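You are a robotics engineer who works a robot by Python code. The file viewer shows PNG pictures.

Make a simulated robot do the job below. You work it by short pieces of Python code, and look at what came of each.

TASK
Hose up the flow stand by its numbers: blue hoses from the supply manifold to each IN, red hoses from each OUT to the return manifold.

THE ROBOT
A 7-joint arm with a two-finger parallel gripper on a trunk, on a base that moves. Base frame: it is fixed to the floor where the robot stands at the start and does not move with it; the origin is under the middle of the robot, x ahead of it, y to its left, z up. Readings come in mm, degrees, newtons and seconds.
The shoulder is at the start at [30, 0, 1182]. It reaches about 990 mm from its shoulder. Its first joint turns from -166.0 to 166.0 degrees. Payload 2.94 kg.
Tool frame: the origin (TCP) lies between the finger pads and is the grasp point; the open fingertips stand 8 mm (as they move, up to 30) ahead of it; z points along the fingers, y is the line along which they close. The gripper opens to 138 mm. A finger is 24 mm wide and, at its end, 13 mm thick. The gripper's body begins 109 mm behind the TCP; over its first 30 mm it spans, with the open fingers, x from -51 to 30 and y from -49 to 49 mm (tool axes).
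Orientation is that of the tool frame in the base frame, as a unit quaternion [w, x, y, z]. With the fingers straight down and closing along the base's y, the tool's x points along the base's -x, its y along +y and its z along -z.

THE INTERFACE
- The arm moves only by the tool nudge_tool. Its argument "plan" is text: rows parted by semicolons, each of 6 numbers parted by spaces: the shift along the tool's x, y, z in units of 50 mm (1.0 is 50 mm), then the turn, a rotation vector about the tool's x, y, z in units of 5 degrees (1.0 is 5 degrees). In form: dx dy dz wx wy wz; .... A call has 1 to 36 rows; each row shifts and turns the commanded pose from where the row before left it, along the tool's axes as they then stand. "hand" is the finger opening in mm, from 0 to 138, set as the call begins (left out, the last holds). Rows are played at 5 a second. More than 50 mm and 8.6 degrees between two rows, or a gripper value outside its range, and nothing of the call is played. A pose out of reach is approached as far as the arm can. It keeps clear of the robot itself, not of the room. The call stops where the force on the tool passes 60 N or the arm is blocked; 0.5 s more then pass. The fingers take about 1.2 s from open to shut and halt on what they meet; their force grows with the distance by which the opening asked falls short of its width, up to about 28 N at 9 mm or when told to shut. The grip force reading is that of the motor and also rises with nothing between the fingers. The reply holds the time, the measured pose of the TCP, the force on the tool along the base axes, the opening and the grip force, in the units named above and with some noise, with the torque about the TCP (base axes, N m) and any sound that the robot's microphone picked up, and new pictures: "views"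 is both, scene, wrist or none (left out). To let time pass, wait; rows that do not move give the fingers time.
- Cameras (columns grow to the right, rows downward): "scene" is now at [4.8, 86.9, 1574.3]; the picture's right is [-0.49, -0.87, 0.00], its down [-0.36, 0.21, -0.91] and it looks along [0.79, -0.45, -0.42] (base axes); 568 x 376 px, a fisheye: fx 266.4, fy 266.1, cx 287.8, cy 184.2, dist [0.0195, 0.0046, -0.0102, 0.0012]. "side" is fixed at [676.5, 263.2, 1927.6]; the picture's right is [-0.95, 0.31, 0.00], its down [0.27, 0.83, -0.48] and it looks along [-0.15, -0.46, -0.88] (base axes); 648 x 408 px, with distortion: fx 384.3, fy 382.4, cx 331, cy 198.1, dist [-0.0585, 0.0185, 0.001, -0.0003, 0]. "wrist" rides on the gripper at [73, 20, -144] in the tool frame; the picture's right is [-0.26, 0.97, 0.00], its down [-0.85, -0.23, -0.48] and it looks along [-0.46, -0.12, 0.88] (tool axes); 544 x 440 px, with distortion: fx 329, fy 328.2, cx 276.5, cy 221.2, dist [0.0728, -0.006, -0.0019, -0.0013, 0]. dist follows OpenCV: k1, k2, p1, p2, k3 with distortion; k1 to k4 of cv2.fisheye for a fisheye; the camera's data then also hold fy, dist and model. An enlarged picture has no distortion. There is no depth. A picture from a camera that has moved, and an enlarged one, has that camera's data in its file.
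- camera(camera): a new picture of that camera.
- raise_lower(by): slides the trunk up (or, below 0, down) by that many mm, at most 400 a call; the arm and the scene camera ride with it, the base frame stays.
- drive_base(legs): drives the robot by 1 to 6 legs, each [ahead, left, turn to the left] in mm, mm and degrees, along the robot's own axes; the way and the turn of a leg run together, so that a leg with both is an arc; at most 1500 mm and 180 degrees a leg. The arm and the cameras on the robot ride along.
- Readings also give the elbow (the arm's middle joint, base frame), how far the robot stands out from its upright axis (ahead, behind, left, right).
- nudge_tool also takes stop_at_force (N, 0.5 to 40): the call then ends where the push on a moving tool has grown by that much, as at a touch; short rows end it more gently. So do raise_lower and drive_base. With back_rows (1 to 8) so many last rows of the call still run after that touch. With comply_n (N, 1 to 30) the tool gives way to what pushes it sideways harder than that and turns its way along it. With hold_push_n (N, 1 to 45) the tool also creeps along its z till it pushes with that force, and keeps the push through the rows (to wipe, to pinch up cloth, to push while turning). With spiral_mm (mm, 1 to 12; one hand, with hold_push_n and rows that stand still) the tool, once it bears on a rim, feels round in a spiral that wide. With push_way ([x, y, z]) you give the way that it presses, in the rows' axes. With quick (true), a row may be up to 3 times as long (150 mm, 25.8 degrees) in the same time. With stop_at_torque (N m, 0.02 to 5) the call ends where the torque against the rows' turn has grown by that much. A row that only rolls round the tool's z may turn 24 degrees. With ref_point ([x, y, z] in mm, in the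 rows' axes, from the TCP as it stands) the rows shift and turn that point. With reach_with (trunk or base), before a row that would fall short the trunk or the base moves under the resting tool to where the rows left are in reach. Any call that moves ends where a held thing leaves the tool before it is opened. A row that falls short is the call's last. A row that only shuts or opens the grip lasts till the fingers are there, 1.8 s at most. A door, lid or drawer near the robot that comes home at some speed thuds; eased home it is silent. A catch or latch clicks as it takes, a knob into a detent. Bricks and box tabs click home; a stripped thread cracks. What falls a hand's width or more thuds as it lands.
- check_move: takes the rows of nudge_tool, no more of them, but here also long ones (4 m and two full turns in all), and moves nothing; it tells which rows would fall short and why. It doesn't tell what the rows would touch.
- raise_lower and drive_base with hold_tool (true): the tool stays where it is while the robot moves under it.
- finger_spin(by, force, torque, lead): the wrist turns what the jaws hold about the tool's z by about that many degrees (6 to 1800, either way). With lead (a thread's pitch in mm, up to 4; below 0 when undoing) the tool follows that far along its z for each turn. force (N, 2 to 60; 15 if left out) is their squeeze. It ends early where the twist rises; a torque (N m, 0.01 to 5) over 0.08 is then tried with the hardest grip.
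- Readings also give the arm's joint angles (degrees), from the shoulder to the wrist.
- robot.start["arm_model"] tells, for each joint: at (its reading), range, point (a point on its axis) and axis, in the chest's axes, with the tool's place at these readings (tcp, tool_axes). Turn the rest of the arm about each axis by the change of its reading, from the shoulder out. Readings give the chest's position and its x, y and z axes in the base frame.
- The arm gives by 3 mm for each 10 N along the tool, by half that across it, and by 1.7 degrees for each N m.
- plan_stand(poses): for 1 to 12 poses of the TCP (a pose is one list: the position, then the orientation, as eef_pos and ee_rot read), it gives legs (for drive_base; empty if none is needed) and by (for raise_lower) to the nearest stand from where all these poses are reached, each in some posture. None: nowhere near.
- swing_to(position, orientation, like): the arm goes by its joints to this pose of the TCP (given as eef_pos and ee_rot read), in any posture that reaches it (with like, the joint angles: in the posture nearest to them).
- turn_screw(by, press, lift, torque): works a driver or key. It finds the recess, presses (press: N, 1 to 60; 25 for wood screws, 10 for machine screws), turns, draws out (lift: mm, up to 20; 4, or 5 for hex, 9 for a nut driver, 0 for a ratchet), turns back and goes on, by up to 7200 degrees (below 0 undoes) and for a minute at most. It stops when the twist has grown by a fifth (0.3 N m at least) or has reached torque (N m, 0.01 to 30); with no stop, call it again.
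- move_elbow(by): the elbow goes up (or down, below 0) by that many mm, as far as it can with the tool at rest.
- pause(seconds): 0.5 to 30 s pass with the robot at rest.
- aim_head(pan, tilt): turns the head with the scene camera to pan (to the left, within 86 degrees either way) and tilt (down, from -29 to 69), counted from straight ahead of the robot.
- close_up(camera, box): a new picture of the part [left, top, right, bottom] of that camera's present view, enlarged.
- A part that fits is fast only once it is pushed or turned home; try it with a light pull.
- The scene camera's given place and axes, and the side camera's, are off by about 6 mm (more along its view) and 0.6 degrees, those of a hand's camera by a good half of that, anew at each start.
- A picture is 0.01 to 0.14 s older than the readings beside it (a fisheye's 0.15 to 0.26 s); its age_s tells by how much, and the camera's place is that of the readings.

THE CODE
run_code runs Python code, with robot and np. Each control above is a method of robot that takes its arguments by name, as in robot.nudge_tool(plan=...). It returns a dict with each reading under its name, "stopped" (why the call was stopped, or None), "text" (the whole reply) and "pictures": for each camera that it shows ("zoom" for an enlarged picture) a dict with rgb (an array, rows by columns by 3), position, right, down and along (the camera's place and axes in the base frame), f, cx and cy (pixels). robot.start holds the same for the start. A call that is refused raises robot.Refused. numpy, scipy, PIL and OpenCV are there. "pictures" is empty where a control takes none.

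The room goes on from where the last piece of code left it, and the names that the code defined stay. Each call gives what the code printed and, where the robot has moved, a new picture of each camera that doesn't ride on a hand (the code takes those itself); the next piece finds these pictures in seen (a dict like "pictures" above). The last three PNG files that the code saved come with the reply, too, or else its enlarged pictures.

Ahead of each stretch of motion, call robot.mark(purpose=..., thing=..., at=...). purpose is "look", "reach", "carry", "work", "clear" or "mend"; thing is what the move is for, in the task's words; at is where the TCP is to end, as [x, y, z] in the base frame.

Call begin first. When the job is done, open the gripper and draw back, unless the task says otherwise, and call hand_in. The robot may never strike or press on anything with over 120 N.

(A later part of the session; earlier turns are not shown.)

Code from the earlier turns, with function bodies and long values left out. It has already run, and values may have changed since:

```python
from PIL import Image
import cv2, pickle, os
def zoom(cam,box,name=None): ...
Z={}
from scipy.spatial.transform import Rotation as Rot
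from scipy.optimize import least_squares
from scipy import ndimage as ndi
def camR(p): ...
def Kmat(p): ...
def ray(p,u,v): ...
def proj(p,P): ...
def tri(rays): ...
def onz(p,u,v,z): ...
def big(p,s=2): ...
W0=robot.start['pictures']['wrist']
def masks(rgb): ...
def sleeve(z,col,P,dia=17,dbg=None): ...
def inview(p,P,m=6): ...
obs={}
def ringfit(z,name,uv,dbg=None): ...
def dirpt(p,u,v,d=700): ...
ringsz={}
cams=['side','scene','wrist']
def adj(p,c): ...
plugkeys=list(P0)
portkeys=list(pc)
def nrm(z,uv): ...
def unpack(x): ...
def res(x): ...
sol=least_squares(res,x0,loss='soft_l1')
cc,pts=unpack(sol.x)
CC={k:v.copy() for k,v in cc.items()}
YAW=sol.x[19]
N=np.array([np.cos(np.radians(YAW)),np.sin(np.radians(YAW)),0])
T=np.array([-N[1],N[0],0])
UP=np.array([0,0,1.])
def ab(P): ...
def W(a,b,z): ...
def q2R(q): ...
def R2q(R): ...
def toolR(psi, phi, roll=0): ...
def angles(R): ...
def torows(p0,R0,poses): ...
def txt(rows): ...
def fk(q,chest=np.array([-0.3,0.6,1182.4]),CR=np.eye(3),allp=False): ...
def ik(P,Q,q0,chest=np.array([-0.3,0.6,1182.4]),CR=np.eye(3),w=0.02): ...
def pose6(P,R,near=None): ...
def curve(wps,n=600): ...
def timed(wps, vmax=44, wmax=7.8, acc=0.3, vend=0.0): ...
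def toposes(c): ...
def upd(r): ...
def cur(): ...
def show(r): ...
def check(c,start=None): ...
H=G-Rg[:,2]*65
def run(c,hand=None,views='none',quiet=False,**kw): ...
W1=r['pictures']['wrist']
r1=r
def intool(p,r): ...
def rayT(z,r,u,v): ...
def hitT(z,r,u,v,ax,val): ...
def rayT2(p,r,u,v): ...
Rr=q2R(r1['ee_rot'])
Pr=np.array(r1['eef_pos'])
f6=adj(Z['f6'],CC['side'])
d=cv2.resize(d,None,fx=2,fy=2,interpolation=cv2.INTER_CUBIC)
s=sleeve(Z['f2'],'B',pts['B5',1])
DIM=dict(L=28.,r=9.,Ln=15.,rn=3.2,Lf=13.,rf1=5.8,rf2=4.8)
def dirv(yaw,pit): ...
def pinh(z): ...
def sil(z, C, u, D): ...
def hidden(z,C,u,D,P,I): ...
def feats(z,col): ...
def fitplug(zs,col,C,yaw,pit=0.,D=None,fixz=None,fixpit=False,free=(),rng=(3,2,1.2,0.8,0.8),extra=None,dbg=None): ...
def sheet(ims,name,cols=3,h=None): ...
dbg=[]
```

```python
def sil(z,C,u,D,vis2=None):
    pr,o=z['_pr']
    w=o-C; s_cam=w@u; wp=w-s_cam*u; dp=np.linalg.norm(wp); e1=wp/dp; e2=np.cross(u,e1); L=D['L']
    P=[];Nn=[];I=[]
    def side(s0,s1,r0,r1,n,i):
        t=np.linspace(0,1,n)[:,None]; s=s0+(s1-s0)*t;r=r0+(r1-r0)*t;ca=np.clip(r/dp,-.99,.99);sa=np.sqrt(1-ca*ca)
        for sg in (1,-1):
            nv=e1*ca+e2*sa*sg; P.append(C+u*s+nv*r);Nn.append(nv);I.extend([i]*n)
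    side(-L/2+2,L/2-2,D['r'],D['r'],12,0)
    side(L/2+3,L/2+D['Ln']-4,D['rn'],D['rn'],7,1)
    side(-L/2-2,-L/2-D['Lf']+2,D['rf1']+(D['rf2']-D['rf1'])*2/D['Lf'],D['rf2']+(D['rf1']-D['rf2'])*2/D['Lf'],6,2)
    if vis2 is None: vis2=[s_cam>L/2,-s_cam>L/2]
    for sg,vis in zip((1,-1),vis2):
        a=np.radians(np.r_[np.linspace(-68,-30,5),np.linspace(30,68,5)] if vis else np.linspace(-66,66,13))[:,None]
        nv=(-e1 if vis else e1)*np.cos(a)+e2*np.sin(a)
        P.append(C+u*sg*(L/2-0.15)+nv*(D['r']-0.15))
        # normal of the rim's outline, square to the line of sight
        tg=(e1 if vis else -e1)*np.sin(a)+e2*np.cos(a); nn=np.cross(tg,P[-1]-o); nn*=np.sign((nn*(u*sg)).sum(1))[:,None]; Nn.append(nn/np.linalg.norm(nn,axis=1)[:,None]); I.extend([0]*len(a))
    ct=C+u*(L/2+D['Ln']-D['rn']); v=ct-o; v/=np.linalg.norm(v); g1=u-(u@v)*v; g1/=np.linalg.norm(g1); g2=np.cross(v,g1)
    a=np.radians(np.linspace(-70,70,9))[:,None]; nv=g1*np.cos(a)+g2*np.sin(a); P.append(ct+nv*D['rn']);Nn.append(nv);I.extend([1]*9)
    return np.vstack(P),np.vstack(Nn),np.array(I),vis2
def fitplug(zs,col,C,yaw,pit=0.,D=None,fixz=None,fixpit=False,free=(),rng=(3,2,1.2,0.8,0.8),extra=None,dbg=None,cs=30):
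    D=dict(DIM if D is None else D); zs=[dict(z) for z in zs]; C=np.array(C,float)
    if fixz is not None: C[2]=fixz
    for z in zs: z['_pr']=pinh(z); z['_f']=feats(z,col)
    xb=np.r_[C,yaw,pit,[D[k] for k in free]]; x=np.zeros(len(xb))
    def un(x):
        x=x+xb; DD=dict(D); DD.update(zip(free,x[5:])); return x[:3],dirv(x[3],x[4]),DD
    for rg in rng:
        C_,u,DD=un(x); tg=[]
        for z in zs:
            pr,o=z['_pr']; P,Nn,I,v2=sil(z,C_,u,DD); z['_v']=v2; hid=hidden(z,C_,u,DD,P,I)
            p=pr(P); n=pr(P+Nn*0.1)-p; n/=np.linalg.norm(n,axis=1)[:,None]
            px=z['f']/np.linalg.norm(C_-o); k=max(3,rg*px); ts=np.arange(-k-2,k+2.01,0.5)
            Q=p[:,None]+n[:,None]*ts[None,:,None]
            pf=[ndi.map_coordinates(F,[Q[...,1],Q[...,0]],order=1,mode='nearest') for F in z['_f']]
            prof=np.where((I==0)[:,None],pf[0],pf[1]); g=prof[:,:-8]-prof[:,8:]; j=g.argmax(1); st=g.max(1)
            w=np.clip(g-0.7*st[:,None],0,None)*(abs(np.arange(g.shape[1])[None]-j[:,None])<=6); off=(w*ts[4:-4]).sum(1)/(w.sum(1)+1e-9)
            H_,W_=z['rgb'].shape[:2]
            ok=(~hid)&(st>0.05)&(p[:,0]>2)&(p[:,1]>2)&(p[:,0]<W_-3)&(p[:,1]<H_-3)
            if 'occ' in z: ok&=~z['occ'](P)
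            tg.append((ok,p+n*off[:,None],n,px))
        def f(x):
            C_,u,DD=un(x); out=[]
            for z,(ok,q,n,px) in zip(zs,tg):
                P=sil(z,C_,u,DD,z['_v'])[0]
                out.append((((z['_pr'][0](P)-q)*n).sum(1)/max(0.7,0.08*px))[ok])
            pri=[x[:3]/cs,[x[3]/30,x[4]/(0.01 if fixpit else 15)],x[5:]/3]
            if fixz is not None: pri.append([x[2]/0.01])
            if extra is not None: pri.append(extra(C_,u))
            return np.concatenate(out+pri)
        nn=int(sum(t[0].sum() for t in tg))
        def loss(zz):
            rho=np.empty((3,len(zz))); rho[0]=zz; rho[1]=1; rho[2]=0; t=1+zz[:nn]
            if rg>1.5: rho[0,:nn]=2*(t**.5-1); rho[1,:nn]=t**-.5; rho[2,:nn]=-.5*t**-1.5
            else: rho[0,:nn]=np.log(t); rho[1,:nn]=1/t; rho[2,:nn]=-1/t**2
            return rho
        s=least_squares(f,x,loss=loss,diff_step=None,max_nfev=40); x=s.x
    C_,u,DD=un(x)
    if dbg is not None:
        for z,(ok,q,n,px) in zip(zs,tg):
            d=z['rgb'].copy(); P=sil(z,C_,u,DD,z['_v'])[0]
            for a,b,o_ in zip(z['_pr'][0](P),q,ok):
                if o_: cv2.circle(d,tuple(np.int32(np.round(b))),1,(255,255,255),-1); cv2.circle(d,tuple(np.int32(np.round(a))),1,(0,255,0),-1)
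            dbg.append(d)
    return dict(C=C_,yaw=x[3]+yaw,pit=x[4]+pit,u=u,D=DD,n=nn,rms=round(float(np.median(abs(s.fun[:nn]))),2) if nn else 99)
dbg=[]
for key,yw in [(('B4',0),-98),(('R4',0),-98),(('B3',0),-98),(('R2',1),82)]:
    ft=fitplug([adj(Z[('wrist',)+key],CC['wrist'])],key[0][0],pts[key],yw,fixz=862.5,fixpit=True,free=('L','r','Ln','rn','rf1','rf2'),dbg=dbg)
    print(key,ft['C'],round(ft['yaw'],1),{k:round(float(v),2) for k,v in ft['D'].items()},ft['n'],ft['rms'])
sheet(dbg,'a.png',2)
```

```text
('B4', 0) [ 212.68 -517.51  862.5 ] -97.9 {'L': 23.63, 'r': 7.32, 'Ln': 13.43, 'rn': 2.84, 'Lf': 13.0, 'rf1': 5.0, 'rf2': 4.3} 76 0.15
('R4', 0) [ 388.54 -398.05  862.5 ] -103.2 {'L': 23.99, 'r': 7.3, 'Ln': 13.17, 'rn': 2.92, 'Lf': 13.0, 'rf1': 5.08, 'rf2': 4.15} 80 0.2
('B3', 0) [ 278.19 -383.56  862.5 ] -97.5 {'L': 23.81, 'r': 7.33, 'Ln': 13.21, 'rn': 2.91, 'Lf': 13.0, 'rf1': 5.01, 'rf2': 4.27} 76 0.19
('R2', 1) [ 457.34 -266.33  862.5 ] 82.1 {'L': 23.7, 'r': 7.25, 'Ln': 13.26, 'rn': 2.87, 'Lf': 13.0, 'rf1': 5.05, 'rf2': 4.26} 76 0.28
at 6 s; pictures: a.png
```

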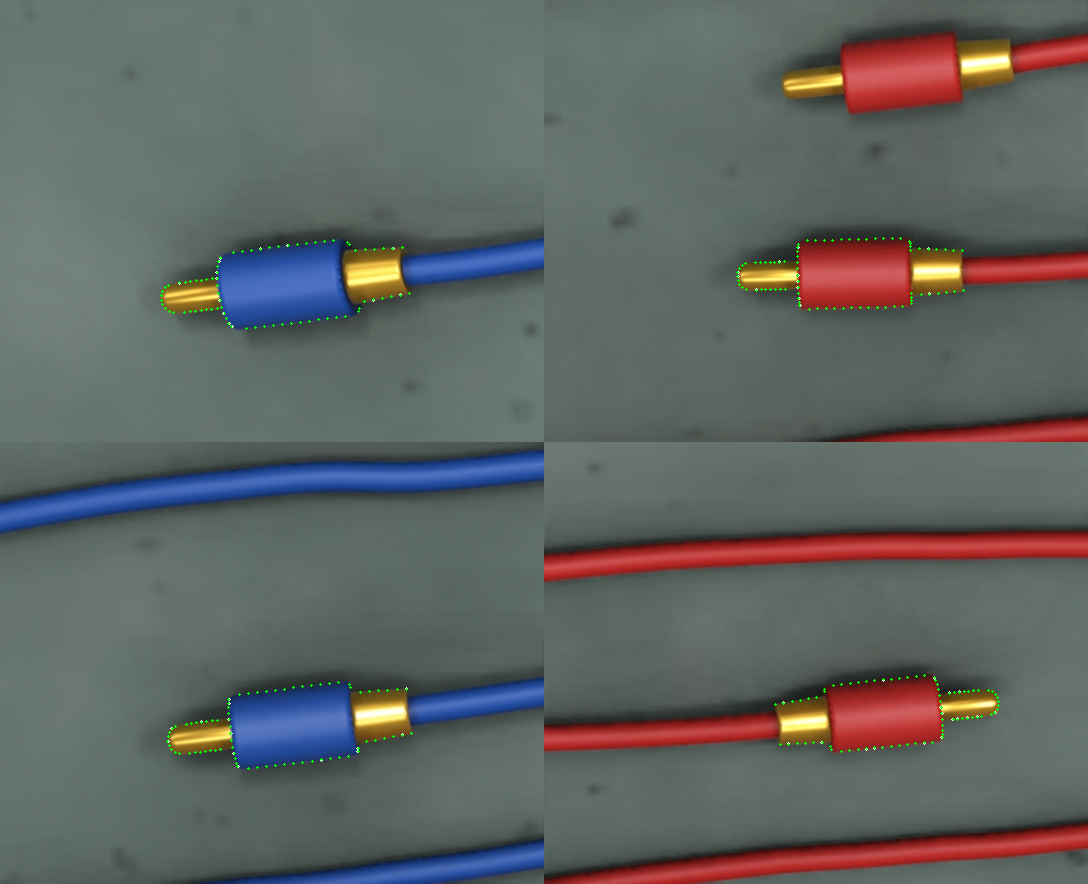

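```python
DIM=dict(L=23.8,r=7.27,Ln=13.2,rn=2.85,Lf=11.,rf1=5.05,rf2=4.35)
dbg=[]
fw=fitplug([Z['f2']],'B',[841.8,123,868],-8,dbg=dbg); print(fw)
fs=fitplug([adj(Z['f6'],CC['side'])],'B',pts['B5',1],-8,fixz=862.5,fixpit=True,dbg=dbg); print(fs)
fw2=fitplug([Z['f2']],'B',fw['C'],fw['yaw'],fixpit=True,free=('r','Ln','rn','rf1','rf2','L'),fixz=866,dbg=dbg); print(fw2)
sheet(dbg,'a.png',2)
OB=[]  # camtype, nominal camera, normalised coords, key, sigma mm
def nomi(z): return dict(position=np.array(z['position'],float),right=z['right'],down=z['down'],along=z['along'])
for k,uv in obs.items():
    OB.append((k[0],nomi(Z[k]),nrm(Z[k],uv),k[1:] if len(k)==3 else k[1],0.3))
def addP(ct,z,P,key,sig=0.3):
    OB.append((ct,nomi(z),nrm(z,proj(z,P)[0]),key,sig))
addP('wrist',Z['f2'],fw['C'],('B5',1),0.4)
LOWB=dict(zip(portkeys[:10],[262,210,144,92,26,-26,-92,-144,-210,-262])); UPB=dict(zip(portkeys[10:],[195,155,115,75,35,-35,-75,-115,-155,-195]))
def unpack2(x):
    cc={c:x[6*i:6*i+6] for i,c in enumerate(cams)}
    zt,yaw,zl,zu,dl,du,b0,b1,sc=x[18:27]
    n=dirv(yaw,0); t=np.array([-n[1],n[0],0]); pts={}
    for i,k in enumerate(plugkeys): pts[k]=np.array([x[27+2*i],x[28+2*i],zt])
    for k in LOWB: pts[k]=n*dl+t*(b0+LOWB[k]*sc)+UP*zl
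    for k in UPB: pts[k]=n*du+t*(b1+UPB[k]*sc)+UP*zu
    return cc,pts
def res2(x):
    cc,pts=unpack2(x); r=[]; cache={}
    for c,p,n,k,sg in OB:
        kk=(c,tuple(p['position']))
        if kk not in cache: A=adj(p,cc[c]); cache[kk]=(camR(A),A['position'])
        R,o=cache[kk]; v=R@(pts[k]-o); r+=list((v[:2]/v[2]-n)*v[2]/sg)
    for c in cams:
        s=0.55 if c=='wrist' else 1
        r+=list(cc[c][:3]/(np.array([3.5,3.5,6])*s))+list(cc[c][3:]/(0.4*s))
    r.append((x[26]-1)/0.003)
    return np.array(r)
XB=np.r_[sol.x[:18],862.5,YAW,902,1045,691,731,-303,-303,1,np.concatenate([pts[k][:2] for k in plugkeys])]
s2=least_squares(res2,XB,loss='soft_l1'); XB=s2.x; CC,pts=unpack2(XB)
print(CC,XB[18:27],XB[26]*1000,np.std(s2.fun)); print(np.sqrt(np.diag(np.linalg.inv(s2.jac.T@s2.jac)))[:27]); print(pts['B5',1])
print(fitplug([adj(Z['f2'],CC['wrist'])],'B',fw['C'],-8,fixpit=True)['C'])
```

```text
{'C': array([842.54, 122.43, 864.1 ]), 'yaw': np.float64(-8.18997841212037), 'pit': np.float64(1.0876316430215522), 'u': array([ 0.99, -0.14,  0.02]), 'D': {'L': 23.8, 'r': 7.27, 'Ln': 13.2, 'rn': 2.85, 'Lf': 11.0, 'rf1': 5.05, 'rf2': 4.35}, 'n': 66, 'rms': 0.39}
{'C': array([842.58, 122.29, 862.5 ]), 'yaw': np.float64(-8.256544412903772), 'pit': np.float64(8.650774055060903e-05), 'u': array([ 0.99, -0.14,  0.  ]), 'D': {'L': 23.8, 'r': 7.27, 'Ln': 13.2, 'rn': 2.85, 'Lf': 11.0, 'rf1': 5.05, 'rf2': 4.35}, 'n': 76, 'rms': 0.45}
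{'C': array([841.05, 122.85, 866.  ]), 'yaw': np.float64(-8.313277806436878), 'pit': np.float64(1.777885144657632e-05), 'u': array([ 0.99, -0.14,  0.  ]), 'D': {'L': np.float64(23.00614141203217), 'r': np.float64(7.220247571599954), 'Ln': np.float64(13.619766444602885), 'rn': np.float64(2.6572716881015204), 'Lf': 11.0, 'rf1': np.float64(5.17376053552533), 'rf2': np.float64(4.14974260119717)}, 'n': 66, 'rms': 0.17}
{'side': array([-0.17, -0.87, -0.65, -0.18,  0.02, -0.55]), 'scene': array([-1.62,  1.37,  8.36,  0.46,  0.06, -0.28]), 'wrist': array([ 0.1 , -0.33,  0.62,  0.32, -0.12, -0.1 ])} [ 860.93   -7.9   900.13 1043.99  691.78  731.54 -303.87 -303.78    1.  ] 998.0704620670984 0.6168534622803699
[2.68 1.94 1.7  0.08 0.09 0.1  1.9  1.87 2.03 0.07 0.1  0.05 1.65 1.7  2.02 0.08 0.07 0.09 2.69 0.11 2.67 2.44 2.39 2.41 2.1  2.04 0.  ]
[843.38 122.04 860.93]
[841.87 122.4  862.53]
at 6 s; pictures: a.png
```

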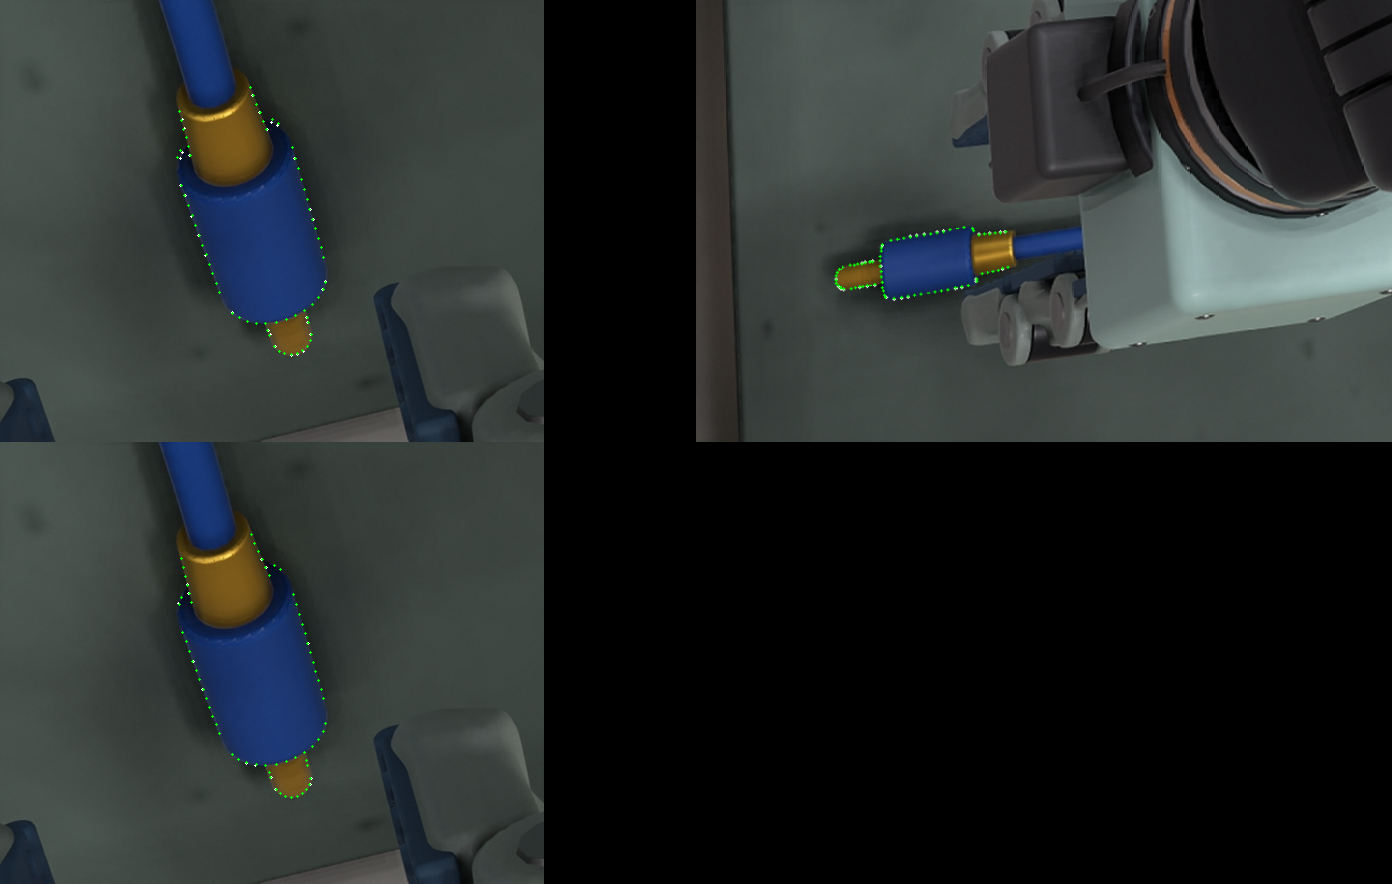

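```python
PHI=25.5
Cp=np.array([842.5,122.3,862.]); yw=-8.25; Rg=toolR(yw,PHI); u=dirv(yw,0)
corner=Cp-u*12+[0,0,-7.25+1]
G30=corner-Rg@np.array([12,0,30.])
print(G30, check([np.r_[G30,yw,PHI,0],np.r_[G30+Rg[:,2]*14,yw,PHI,0]]))
c=timed([cur(),np.r_[G30-Rg[:,2]*5,yw,PHI,0]])
r=run(c,views='wrist'); r2=r; W2=r['pictures']['wrist']
Z['g1']=zoom('wrist',[215,140,345,245],'a.png')
print(intool(W2,r)[0])
```

```text
[828.56 124.32 887.99] every row is in reach
t 6.9 abz [803.48 236.81 891.5 ] ang [-8.26 25.74 -0.11] F(abz) [-0.06  0.4  -0.3 ] Tq [0.0, 0.03, -0.02] open 33.9 grip 0.1 stopped None
  q [-18.3, 77.4, -22.2, 35.7, 15.1, 44.6, 17.4] elbow [372.8, 100.2, 1232.0] chest [-0.3, 0.6, 1182.7] []
  err [ 2.07 -1.13 -1.01 -0.01  0.24 -0.11]
[  73.59   19.93 -143.54]
at 7 s; pictures: scene, side, a.png
```

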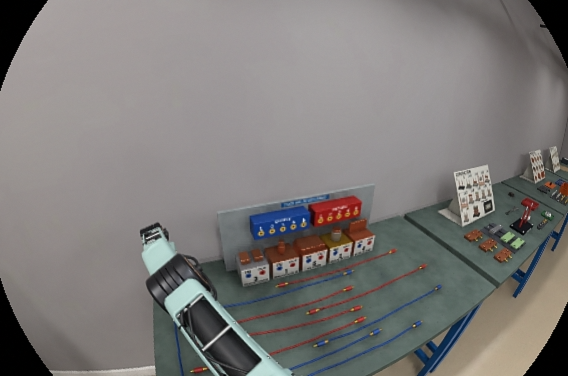

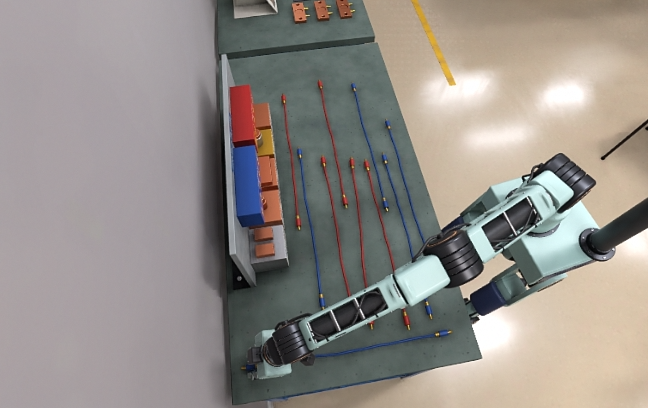

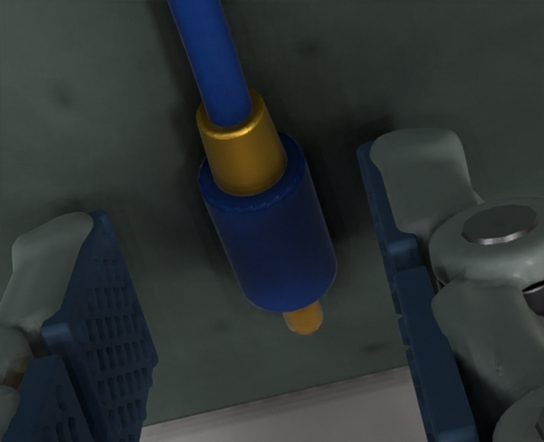

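```python
RCT=None
Ms=[intool(p,r_)[1] for p,r_ in [(W0,robot.start),(W1,r1),(W2,r2)]]
RCT=Rot.from_matrix(np.array(Ms)).mean().as_matrix()   # rows: camera axes in the tool frame
OCT=np.array([73,20,-143.6])
def tcp_from_cam(p):
    R=camR(p).T@RCT; return np.array(p['position'])-R@OCT,R
for p,r_ in [(W0,robot.start),(W1,r1),(W2,r2)]:
    P,R=tcp_from_cam(p); pf,Rf=fk(np.array(r_['joint angles']),np.array(r_['chest position']))
    print(P,angles(R),'| read',r_['eef_pos'],angles(q2R(r_['ee_rot'])),'| fk',pf,angles(Rf))
print('cmd1',H,'cmd2',c[-1])
dbg=[]
f2_=fitplug([adj(Z['g1'],CC['wrist'])],'B',Cp,-8,dbg=dbg); print(f2_['C'],f2_['yaw'],f2_['pit'],f2_['rms'])
f3_=fitplug([adj(Z['g1'],CC['wrist']),adj(Z['f2'],CC['wrist'])],'B',Cp,-8,fixpit=True,free=('r','Ln','rn','rf1','rf2','L'),dbg=dbg); print(f3_)
P,R=tcp_from_cam(W2); print('in tool',R.T@(f2_['C']-P),R.T@(f3_['C']-P))
sheet(dbg,'a.png',3)
```

```text
[ 117.73 -312.55 1323.85] [0.07 0.04 0.02] | read [116.2, -312.0, 1324.5] [-0. -0.  0.] | fk [ 116.62 -312.11 1323.85] [-0.05 -0.02 -0.02]
[800.11 126.88 943.31] [-8.09 26.77 -0.15] | read [800.3, 127.2, 943.5] [-8.04 26.8  -0.09] | fk [800.35 128.15 943.23] [-8.1  26.82 -0.18]
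[827.96 123.57 891.13] [-8.29 25.73 -0.04] | read [828.5, 123.5, 891.5] [-8.26 25.74 -0.11] | fk [827.47 124.47 892.28] [-8.24 25.78 -0.1 ]
cmd1 [800.94 127.86 943.22] cmd2 [826.43 124.63 892.51  -8.25  25.5    0.  ]
[846.   122.17 858.41] -8.16546396933991 1.2164306604519979 0.53
{'C': array([862.13, 117.25, 841.55]), 'yaw': np.float64(-8.30891157707377), 'pit': np.float64(8.686942399907555e-05), 'u': array([ 0.99, -0.14,  0.  ]), 'D': {'L': np.float64(25.790449367184568), 'r': np.float64(8.170366489876347), 'Ln': np.float64(15.337699219228575), 'rn': np.float64(3.006051569757567), 'Lf': 11.0, 'rf1': np.float64(5.8679257816776875), 'rf2': np.float64(4.850857556584452)}, 'n': 118, 'rms': 0.41}
in tool [-2.05  1.24 37.32] [-9.75 -1.3  59.74]
at 7 s; pictures: a.png
```

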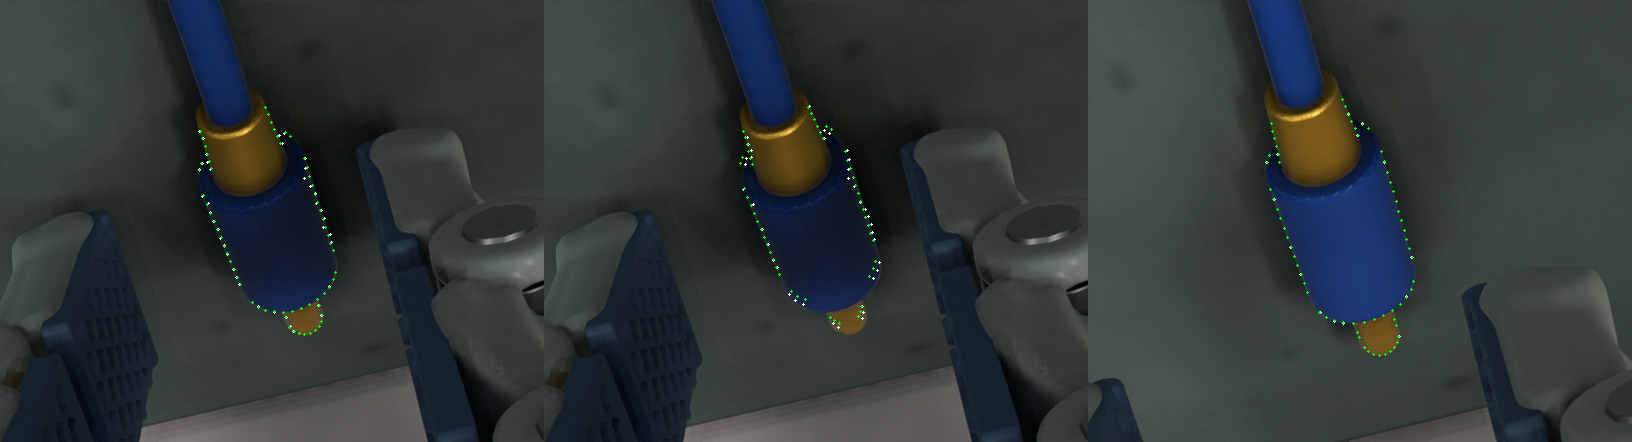

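```python
rows=np.zeros((22,6)); rows[:,2]=1/50; rows[:3,1]=0.5/50; rows[:3,0]=0.35/50
r=robot.nudge_tool(plan=txt(rows),stop_at_force=1.5,views='wrist'); upd(r); show(r); print(r['text'][:300])
r3=r; W3=r['pictures']['wrist']; print(tcp_from_cam(W3)[0])
Z['g2']=zoom('wrist',[215,140,345,245],'a.png')
```

```text
t 10.0 abz [805.95 238.67 881.8 ] ang [-8.24 25.73 -0.  ] F(abz) [ 0.25 -0.37  1.1 ] Tq [0.02, 0.0, 0.0] open 33.9 grip 0.1 stopped stopped in row 13: the force on the tool changed by as much as was asked; the commanded pose now lies on the row's line, as far along as the tool got
  q [-17.7, 79.9, -22.2, 31.9, 15.0, 45.7, 18.1] elbow [377.5, 95.7, 1213.3] chest [-0.3, 0.6, 1182.7] []
time: 10.0
eef_pos: [831.2, 125.0, 881.8]
ee_rot: [0.222, 0.07, 0.972, -0.016]
contact_force: [0.2, -0.4, 1.1]
torque: [0.02, 0.0, 0.0]
opening: 33.9
grip_force: 0.1
joint angles: [-17.7, 79.9, -22.2, 31.9, 15.0, 45.7, 18.1]
elbow: [377.5, 95.7, 1213.3]
joints allow a turn about the tool's z of: [16
[832.25 125.74 883.24]
at 10 s; pictures: scene, side, a.png
```

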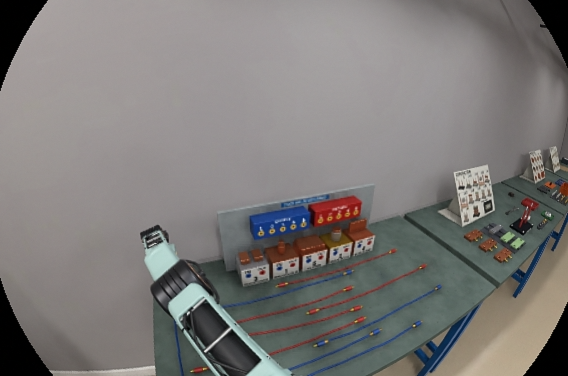

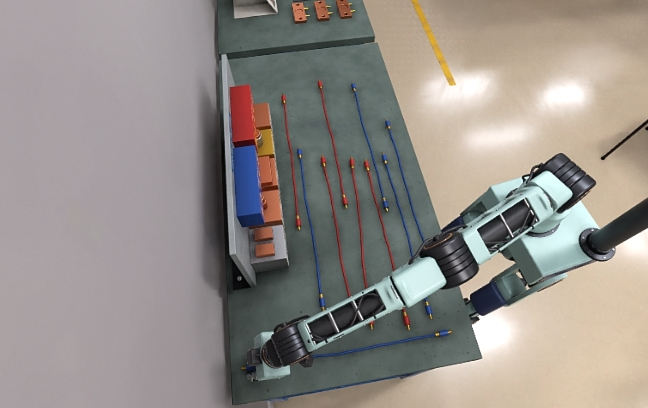

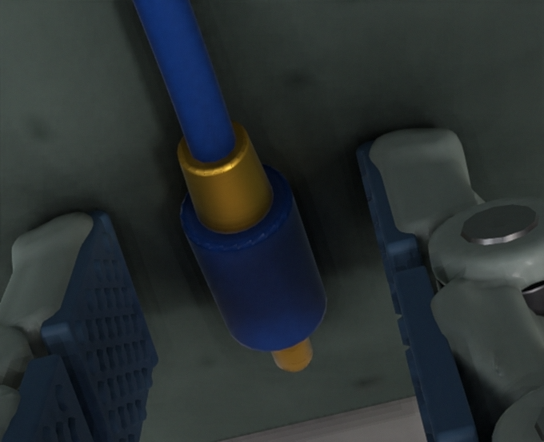

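```python
def est(r):
    Ps=[np.array(r['eef_pos'])];Rs=[q2R(r['ee_rot'])]
    if 'wrist' in r.get('pictures',{}):
        P,R=tcp_from_cam(r['pictures']['wrist']);Ps.append(P);Rs.append(R)
    pf,Rf=fk(np.array(r['joint angles']),np.array(r['chest position']),np.array(r['chest axes']).T); Ps.append(pf);Rs.append(Rf)
    return np.mean(Ps,0),Rot.from_matrix(np.array(Rs)).mean().as_matrix(),Ps
for r_ in (r1,r2,r3): print(est(r_)[0],np.array(est(r_)[2])-est(r_)[0])
def toolcam(z):
    q=dict(z); q['position']=OCT.copy(); q['right'],q['down'],q['along']=RCT; return adj(q,CC['wrist'])
zt_=toolcam(Z['g2'])
dbg=[]
ph=25.7
# fit in a level frame fixed to the tool
Rl=toolR(0,ph)
def levelcam(z,Rl):
    t=toolcam(z); t['position']=Rl@t['position']; t['right'],t['down'],t['along']=camR(t)@Rl.T; return t
zl=levelcam(Z['g2'],Rl)
ft=fitplug([zl],'B',Rl@np.array([-2,0,26.]),0,fixpit=True,dbg=dbg); print(ft['C'],ft['yaw'],ft['rms'],'tool',Rl.T@ft['C'])
for nm,uv in [('L near',(104,211)),('R near',(358,148))]:
    print(nm,onz(zl,*uv,ft['C'][2]-7.25+0.5), onz(zl,*uv,ft['C'][2]-7.25+0.5)-ft['C'])
yl=onz(zl,104,211,ft['C'][2]-6.75)[1]
o,d=ray(zl,157,362); P=o+d*(yl-o[1])/d[1]; print('L far',P,P-ft['C'],Rl.T@P)
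sheet(dbg,'a.png')
```

```text
[800.26 127.41 943.38] [[ 0.04 -0.21  0.12]
 [-0.15 -0.53 -0.06]
 [ 0.11  0.74 -0.06]]
[827.98 123.85 891.64] [[ 0.52 -0.35 -0.14]
 [-0.01 -0.27 -0.5 ]
 [-0.51  0.62  0.64]]
[831.59 125.84 882.64] [[-0.39 -0.84 -0.84]
 [ 0.66 -0.1   0.6 ]
 [-0.26  0.94  0.25]]
[ 13.75  -0.82 -23.11] -0.13983601724371547 0.85 tool [-2.37 -0.82 26.79]
L near [  4.61 -18.98 -29.86] [ -9.14 -18.15  -6.75]
R near [  4.86  16.01 -29.86] [-8.89 16.83 -6.75]
L far [ 26.48 -18.98 -19.59] [ 12.72 -18.15   3.53] [-15.36 -18.98  29.13]
at 10 s; pictures: a.png
```

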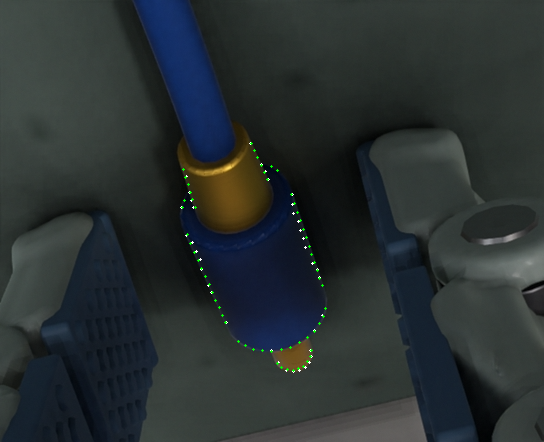

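```python
def rel(dvecs,R=None):
    R=toolR(*cur()[3:]) if R is None else R
    return np.array([np.r_[R.T@np.array(d,float)/50,0,0,0] for d in dvecs])
def nud(rows,quiet=False,**kw):
    r=robot.nudge_tool(plan=txt(rows),**kw); upd(r)
    if not quiet: show(r)
    return r
r=nud(rel([-u*3.5+UP*0.8]))
r=nud(np.zeros((1,6)),hand=0,views='wrist'); r4=r
print(est(r)[0])
Z['g3']=zoom('wrist',[215,140,345,245],'a.png')
Image.fromarray(big(r['pictures']['wrist'])).save('b.png')
```

```text
t 10.6 abz [802.57 240.42 882.2 ] ang [-8.13 25.73 -0.03] F(abz) [-0.22  0.88 -0.1 ] Tq [0.01, -0.02, -0.04] open 33.9 grip 0.1 stopped None
  q [-18.4, 78.4, -22.1, 35.3, 15.1, 44.0, 17.7] elbow [377.4, 102.0, 1223.8] chest [-0.3, 0.6, 1182.7] []
t 11.4 abz [802.66 240.54 882.3 ] ang [-8.13 25.73 -0.03] F(abz) [ 0.08 -0.59 -0.6 ] Tq [0.0, 0.01, 0.02] open 14.8 grip 27.9 stopped None
  q [-18.4, 78.4, -22.1, 35.3, 15.1, 44.0, 17.7] elbow [377.4, 102.0, 1223.8] chest [-0.3, 0.6, 1182.7] []
[827.88 126.51 882.56]
at 11 s; pictures: scene, side, a.png, b.png
```

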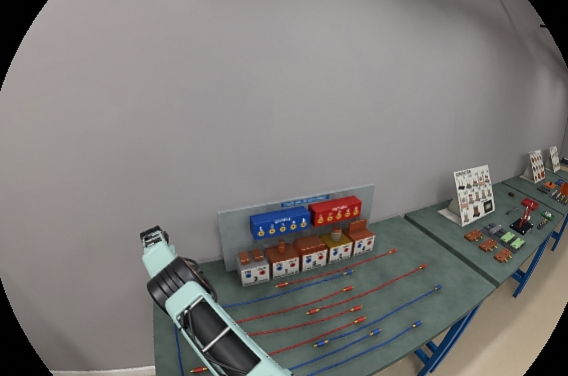

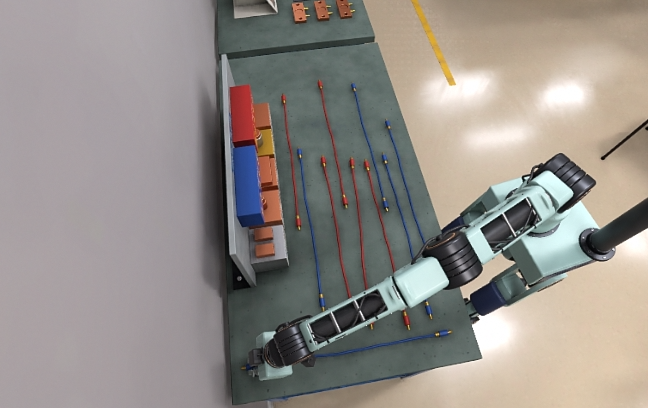

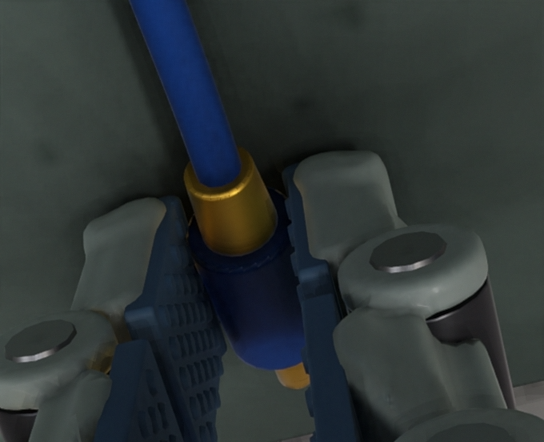

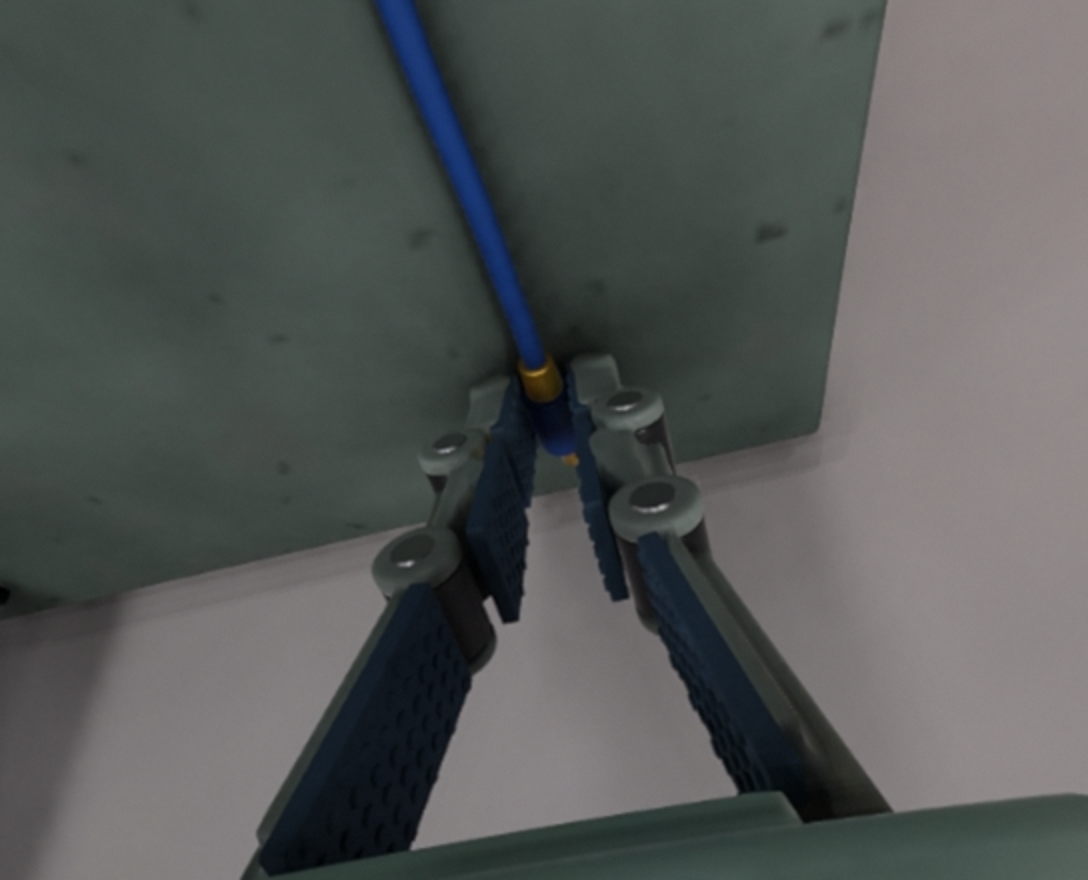

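```python
FO=[]  # tool-frame points seen by the wrist camera
for uv,P in [((104,211),(12,-17.5)),((358,148),(12,17.5)),((157,362),(-12,-17.5))]:
    FO.append((nrm(Z['g2'],uv),P))
TOOLC=dict(position=OCT.copy(),right=RCT[0],down=RCT[1],along=RCT[2])
TOUCH=[(882.6,25.73)]
def wristnom(r):
    P,R,_=est(r); return dict(position=P+R@OCT,right=R@RCT[0],down=R@RCT[1],along=R@RCT[2])
def fixw(z,r):
    q=dict(z); q.update(wristnom(r)); return q
# re-base the wrist views on the averaged poses
for i,(c_,p,n,k,sg) in enumerate(OB):
    if c_=='wrist': OB[i]=(c_,wristnom(robot.start if p['position'][2]>1400 else r1),n,k,sg)
def res3(x):
    r=list(res2(x[:-1])); zt=x[-1]
    A=adj(TOOLC,x[12:18]);R=camR(A)
    for n,P in FO:
        v=R@(np.r_[P,zt]-A['position']); r+=list((v[:2]/v[2]-n)*v[2]/0.4)
    r.append((zt-29)/1.0)
    for zz,ph in TOUCH: r.append((zz-11.5*np.sin(np.radians(ph))-zt*np.cos(np.radians(ph))+7.25-x[18])/0.7)
    return np.array(r)
XB=np.r_[XB,29.]
def solve():
    global XB,CC,pts,YAW,N,T
    s2=least_squares(res3,XB,loss='soft_l1'); XB=s2.x; CC,pts=unpack2(XB[:-1]); YAW=XB[19]; N=dirv(YAW,0); T=np.array([-N[1],N[0],0])
    print(CC,'\n zplug,yaw,zl,zu,dl,du,b0,b1',XB[18:26],'sc',XB[26]*1000,'zt',XB[-1],'std',np.std(s2.fun)); print(' sd',np.sqrt(np.diag(np.linalg.inv(s2.jac.T@s2.jac)))[12:27])
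solve()
ct=np.array([-2.2,0,28.9])
def P6(C,psi,phi,ct,roll=0): return np.r_[np.array(C)-toolR(psi,phi,roll)@ct,psi,phi,roll]
pre=pts['I3']-N*(15+13.2+11.9)
c0=cur(); Cn=c0[:3]+toolR(*c0[3:])@ct; print(ab(Cn),ab(pre))
wps=[c0,P6(Cn+UP*110-N*25,YAW,25.7,ct),P6(W(620,90,1110),YAW,25.7,ct),P6(W(600,-42,1000),YAW,25.7,ct),P6(pre-N*25+UP*8,YAW,25.7,ct),P6(pre,YAW,25.7,ct)]
c=timed(wps,vmax=36,acc=0.25); print(len(c),check(c))
robot.mark(purpose='carry',thing='blue hose to IN of 3 TRANSFORMER',at=[float(x) for x in c[-1,:3]])
r=run(c,views='wrist'); r5=r
Image.fromarray(big(r['pictures']['wrist'])).save('b.png')
```

```text
{'side': array([ 1.79,  0.31, -1.83, -0.19,  0.07, -0.52]), 'scene': array([-1.99,  3.46,  4.61,  0.45,  0.09, -0.25]), 'wrist': array([ 0.44, -3.53, -0.1 ,  0.3 , -0.07, -0.11])} 
 zplug,yaw,zl,zu,dl,du,b0,b1 [ 858.96   -7.95  898.3  1042.43  689.26  729.12 -302.44 -302.38] sc 999.9871789321855 zt 28.83522178630493 std 0.6144573846576284
 sd [0.31 0.6  1.28 0.07 0.06 0.06 1.07 0.08 1.13 1.07 1.01 1.06 1.1  1.02 0.  ]
[817.18 240.51 857.22] [649.16 -40.45 898.3 ]
22 every row is in reach
t 16.2 abz [635.47 -41.75 921.7 ] ang [-8.01 25.6  -0.06] F(abz) [0.13 1.94 0.3 ] Tq [0.0, -0.02, -0.02] open 14.8 grip 28.0 stopped None
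  q [10.1, 40.7, -4.1, 104.3, 25.7, 10.6, -28.9] elbow [288.6, -47.3, 1432.2] chest [-0.1, 0.6, 1182.7] []
  err [ 0.64 -1.41 -1.69 -0.06 -0.1  -0.06]
at 17 s; pictures: scene, side, b.png
```

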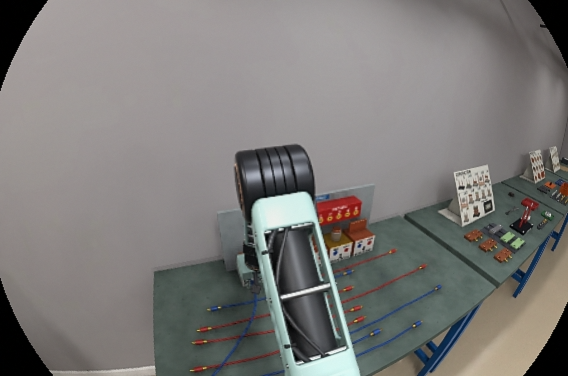

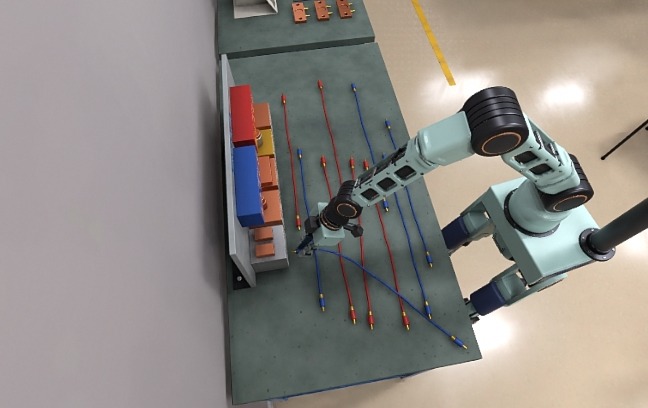

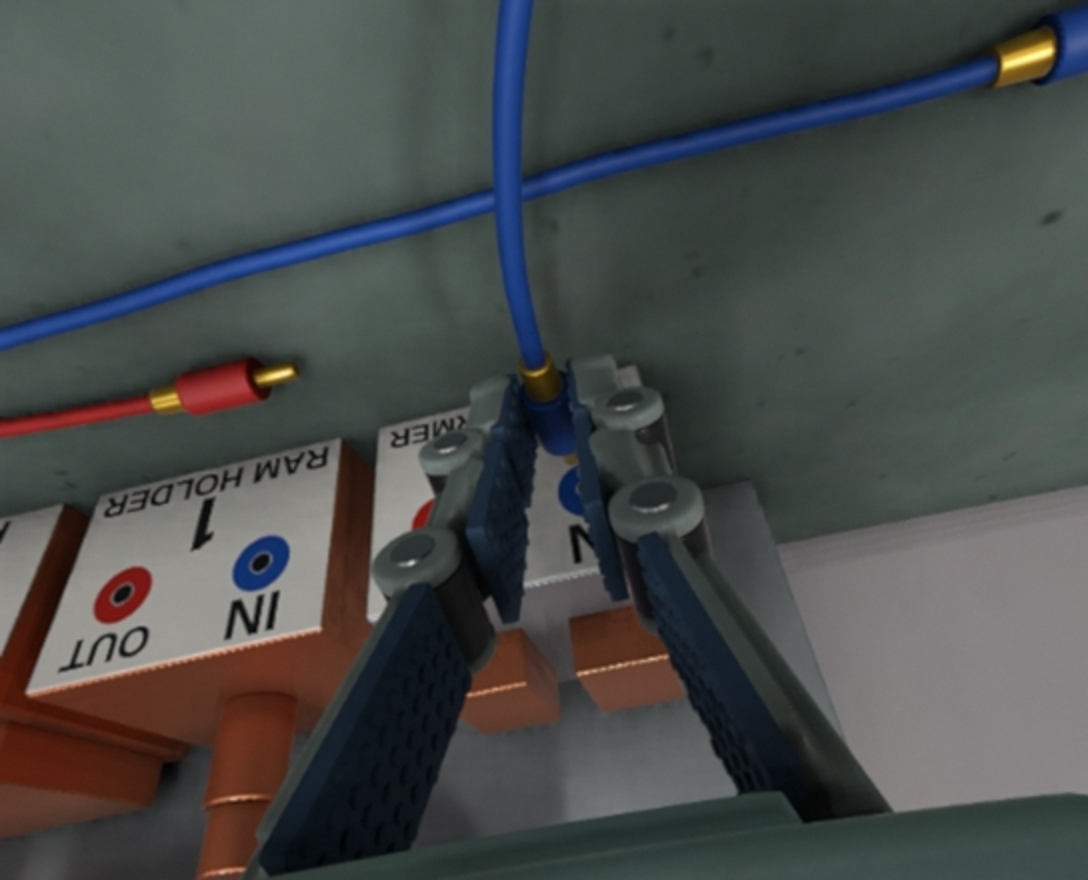

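```python
W5=r5['pictures']['wrist']
def ringcolor(z,name):
    f=cv2.GaussianBlur(z['rgb'].astype(np.float32),(0,0),0.8); r,g,b=f[...,0],f[...,1],f[...,2]; s=r+g+b+25
    return f,s
# ring radius from the first wrist pictures
for k in ['I1','O5','T2','S1']:
    z=Z['wrist',k]; A=adj(z,CC['wrist']); e=ringsz['wrist',k]; pp=cv2.ellipse2Poly(tuple(np.int32(np.array(e[0])*10)),tuple(np.int32(np.array(e[1])*5)),int(e[2]),0,360,30)/10
    X=[]
    for uv in pp[:-1]:
        o,d=ray(A,*uv); X.append(o+d*((pts[k]-o)@N)/(d@N))
    X=np.array(X); print(k,np.linalg.norm(X-X.mean(0),axis=1).mean())
Z['h1']=zoom('wrist',[235,170,335,275],'a.png')
Z['h2']=zoom('wrist',[30,240,170,340],'b.png')
Z['h3']=zoom('side',[280,215,490,370],'c.png')
```

```text
I1 10.391195357018054
O5 10.463820335232173
T2 10.54290771052255
S1 10.411024535083087
at 17 s; pictures: a.png, b.png, c.png
```

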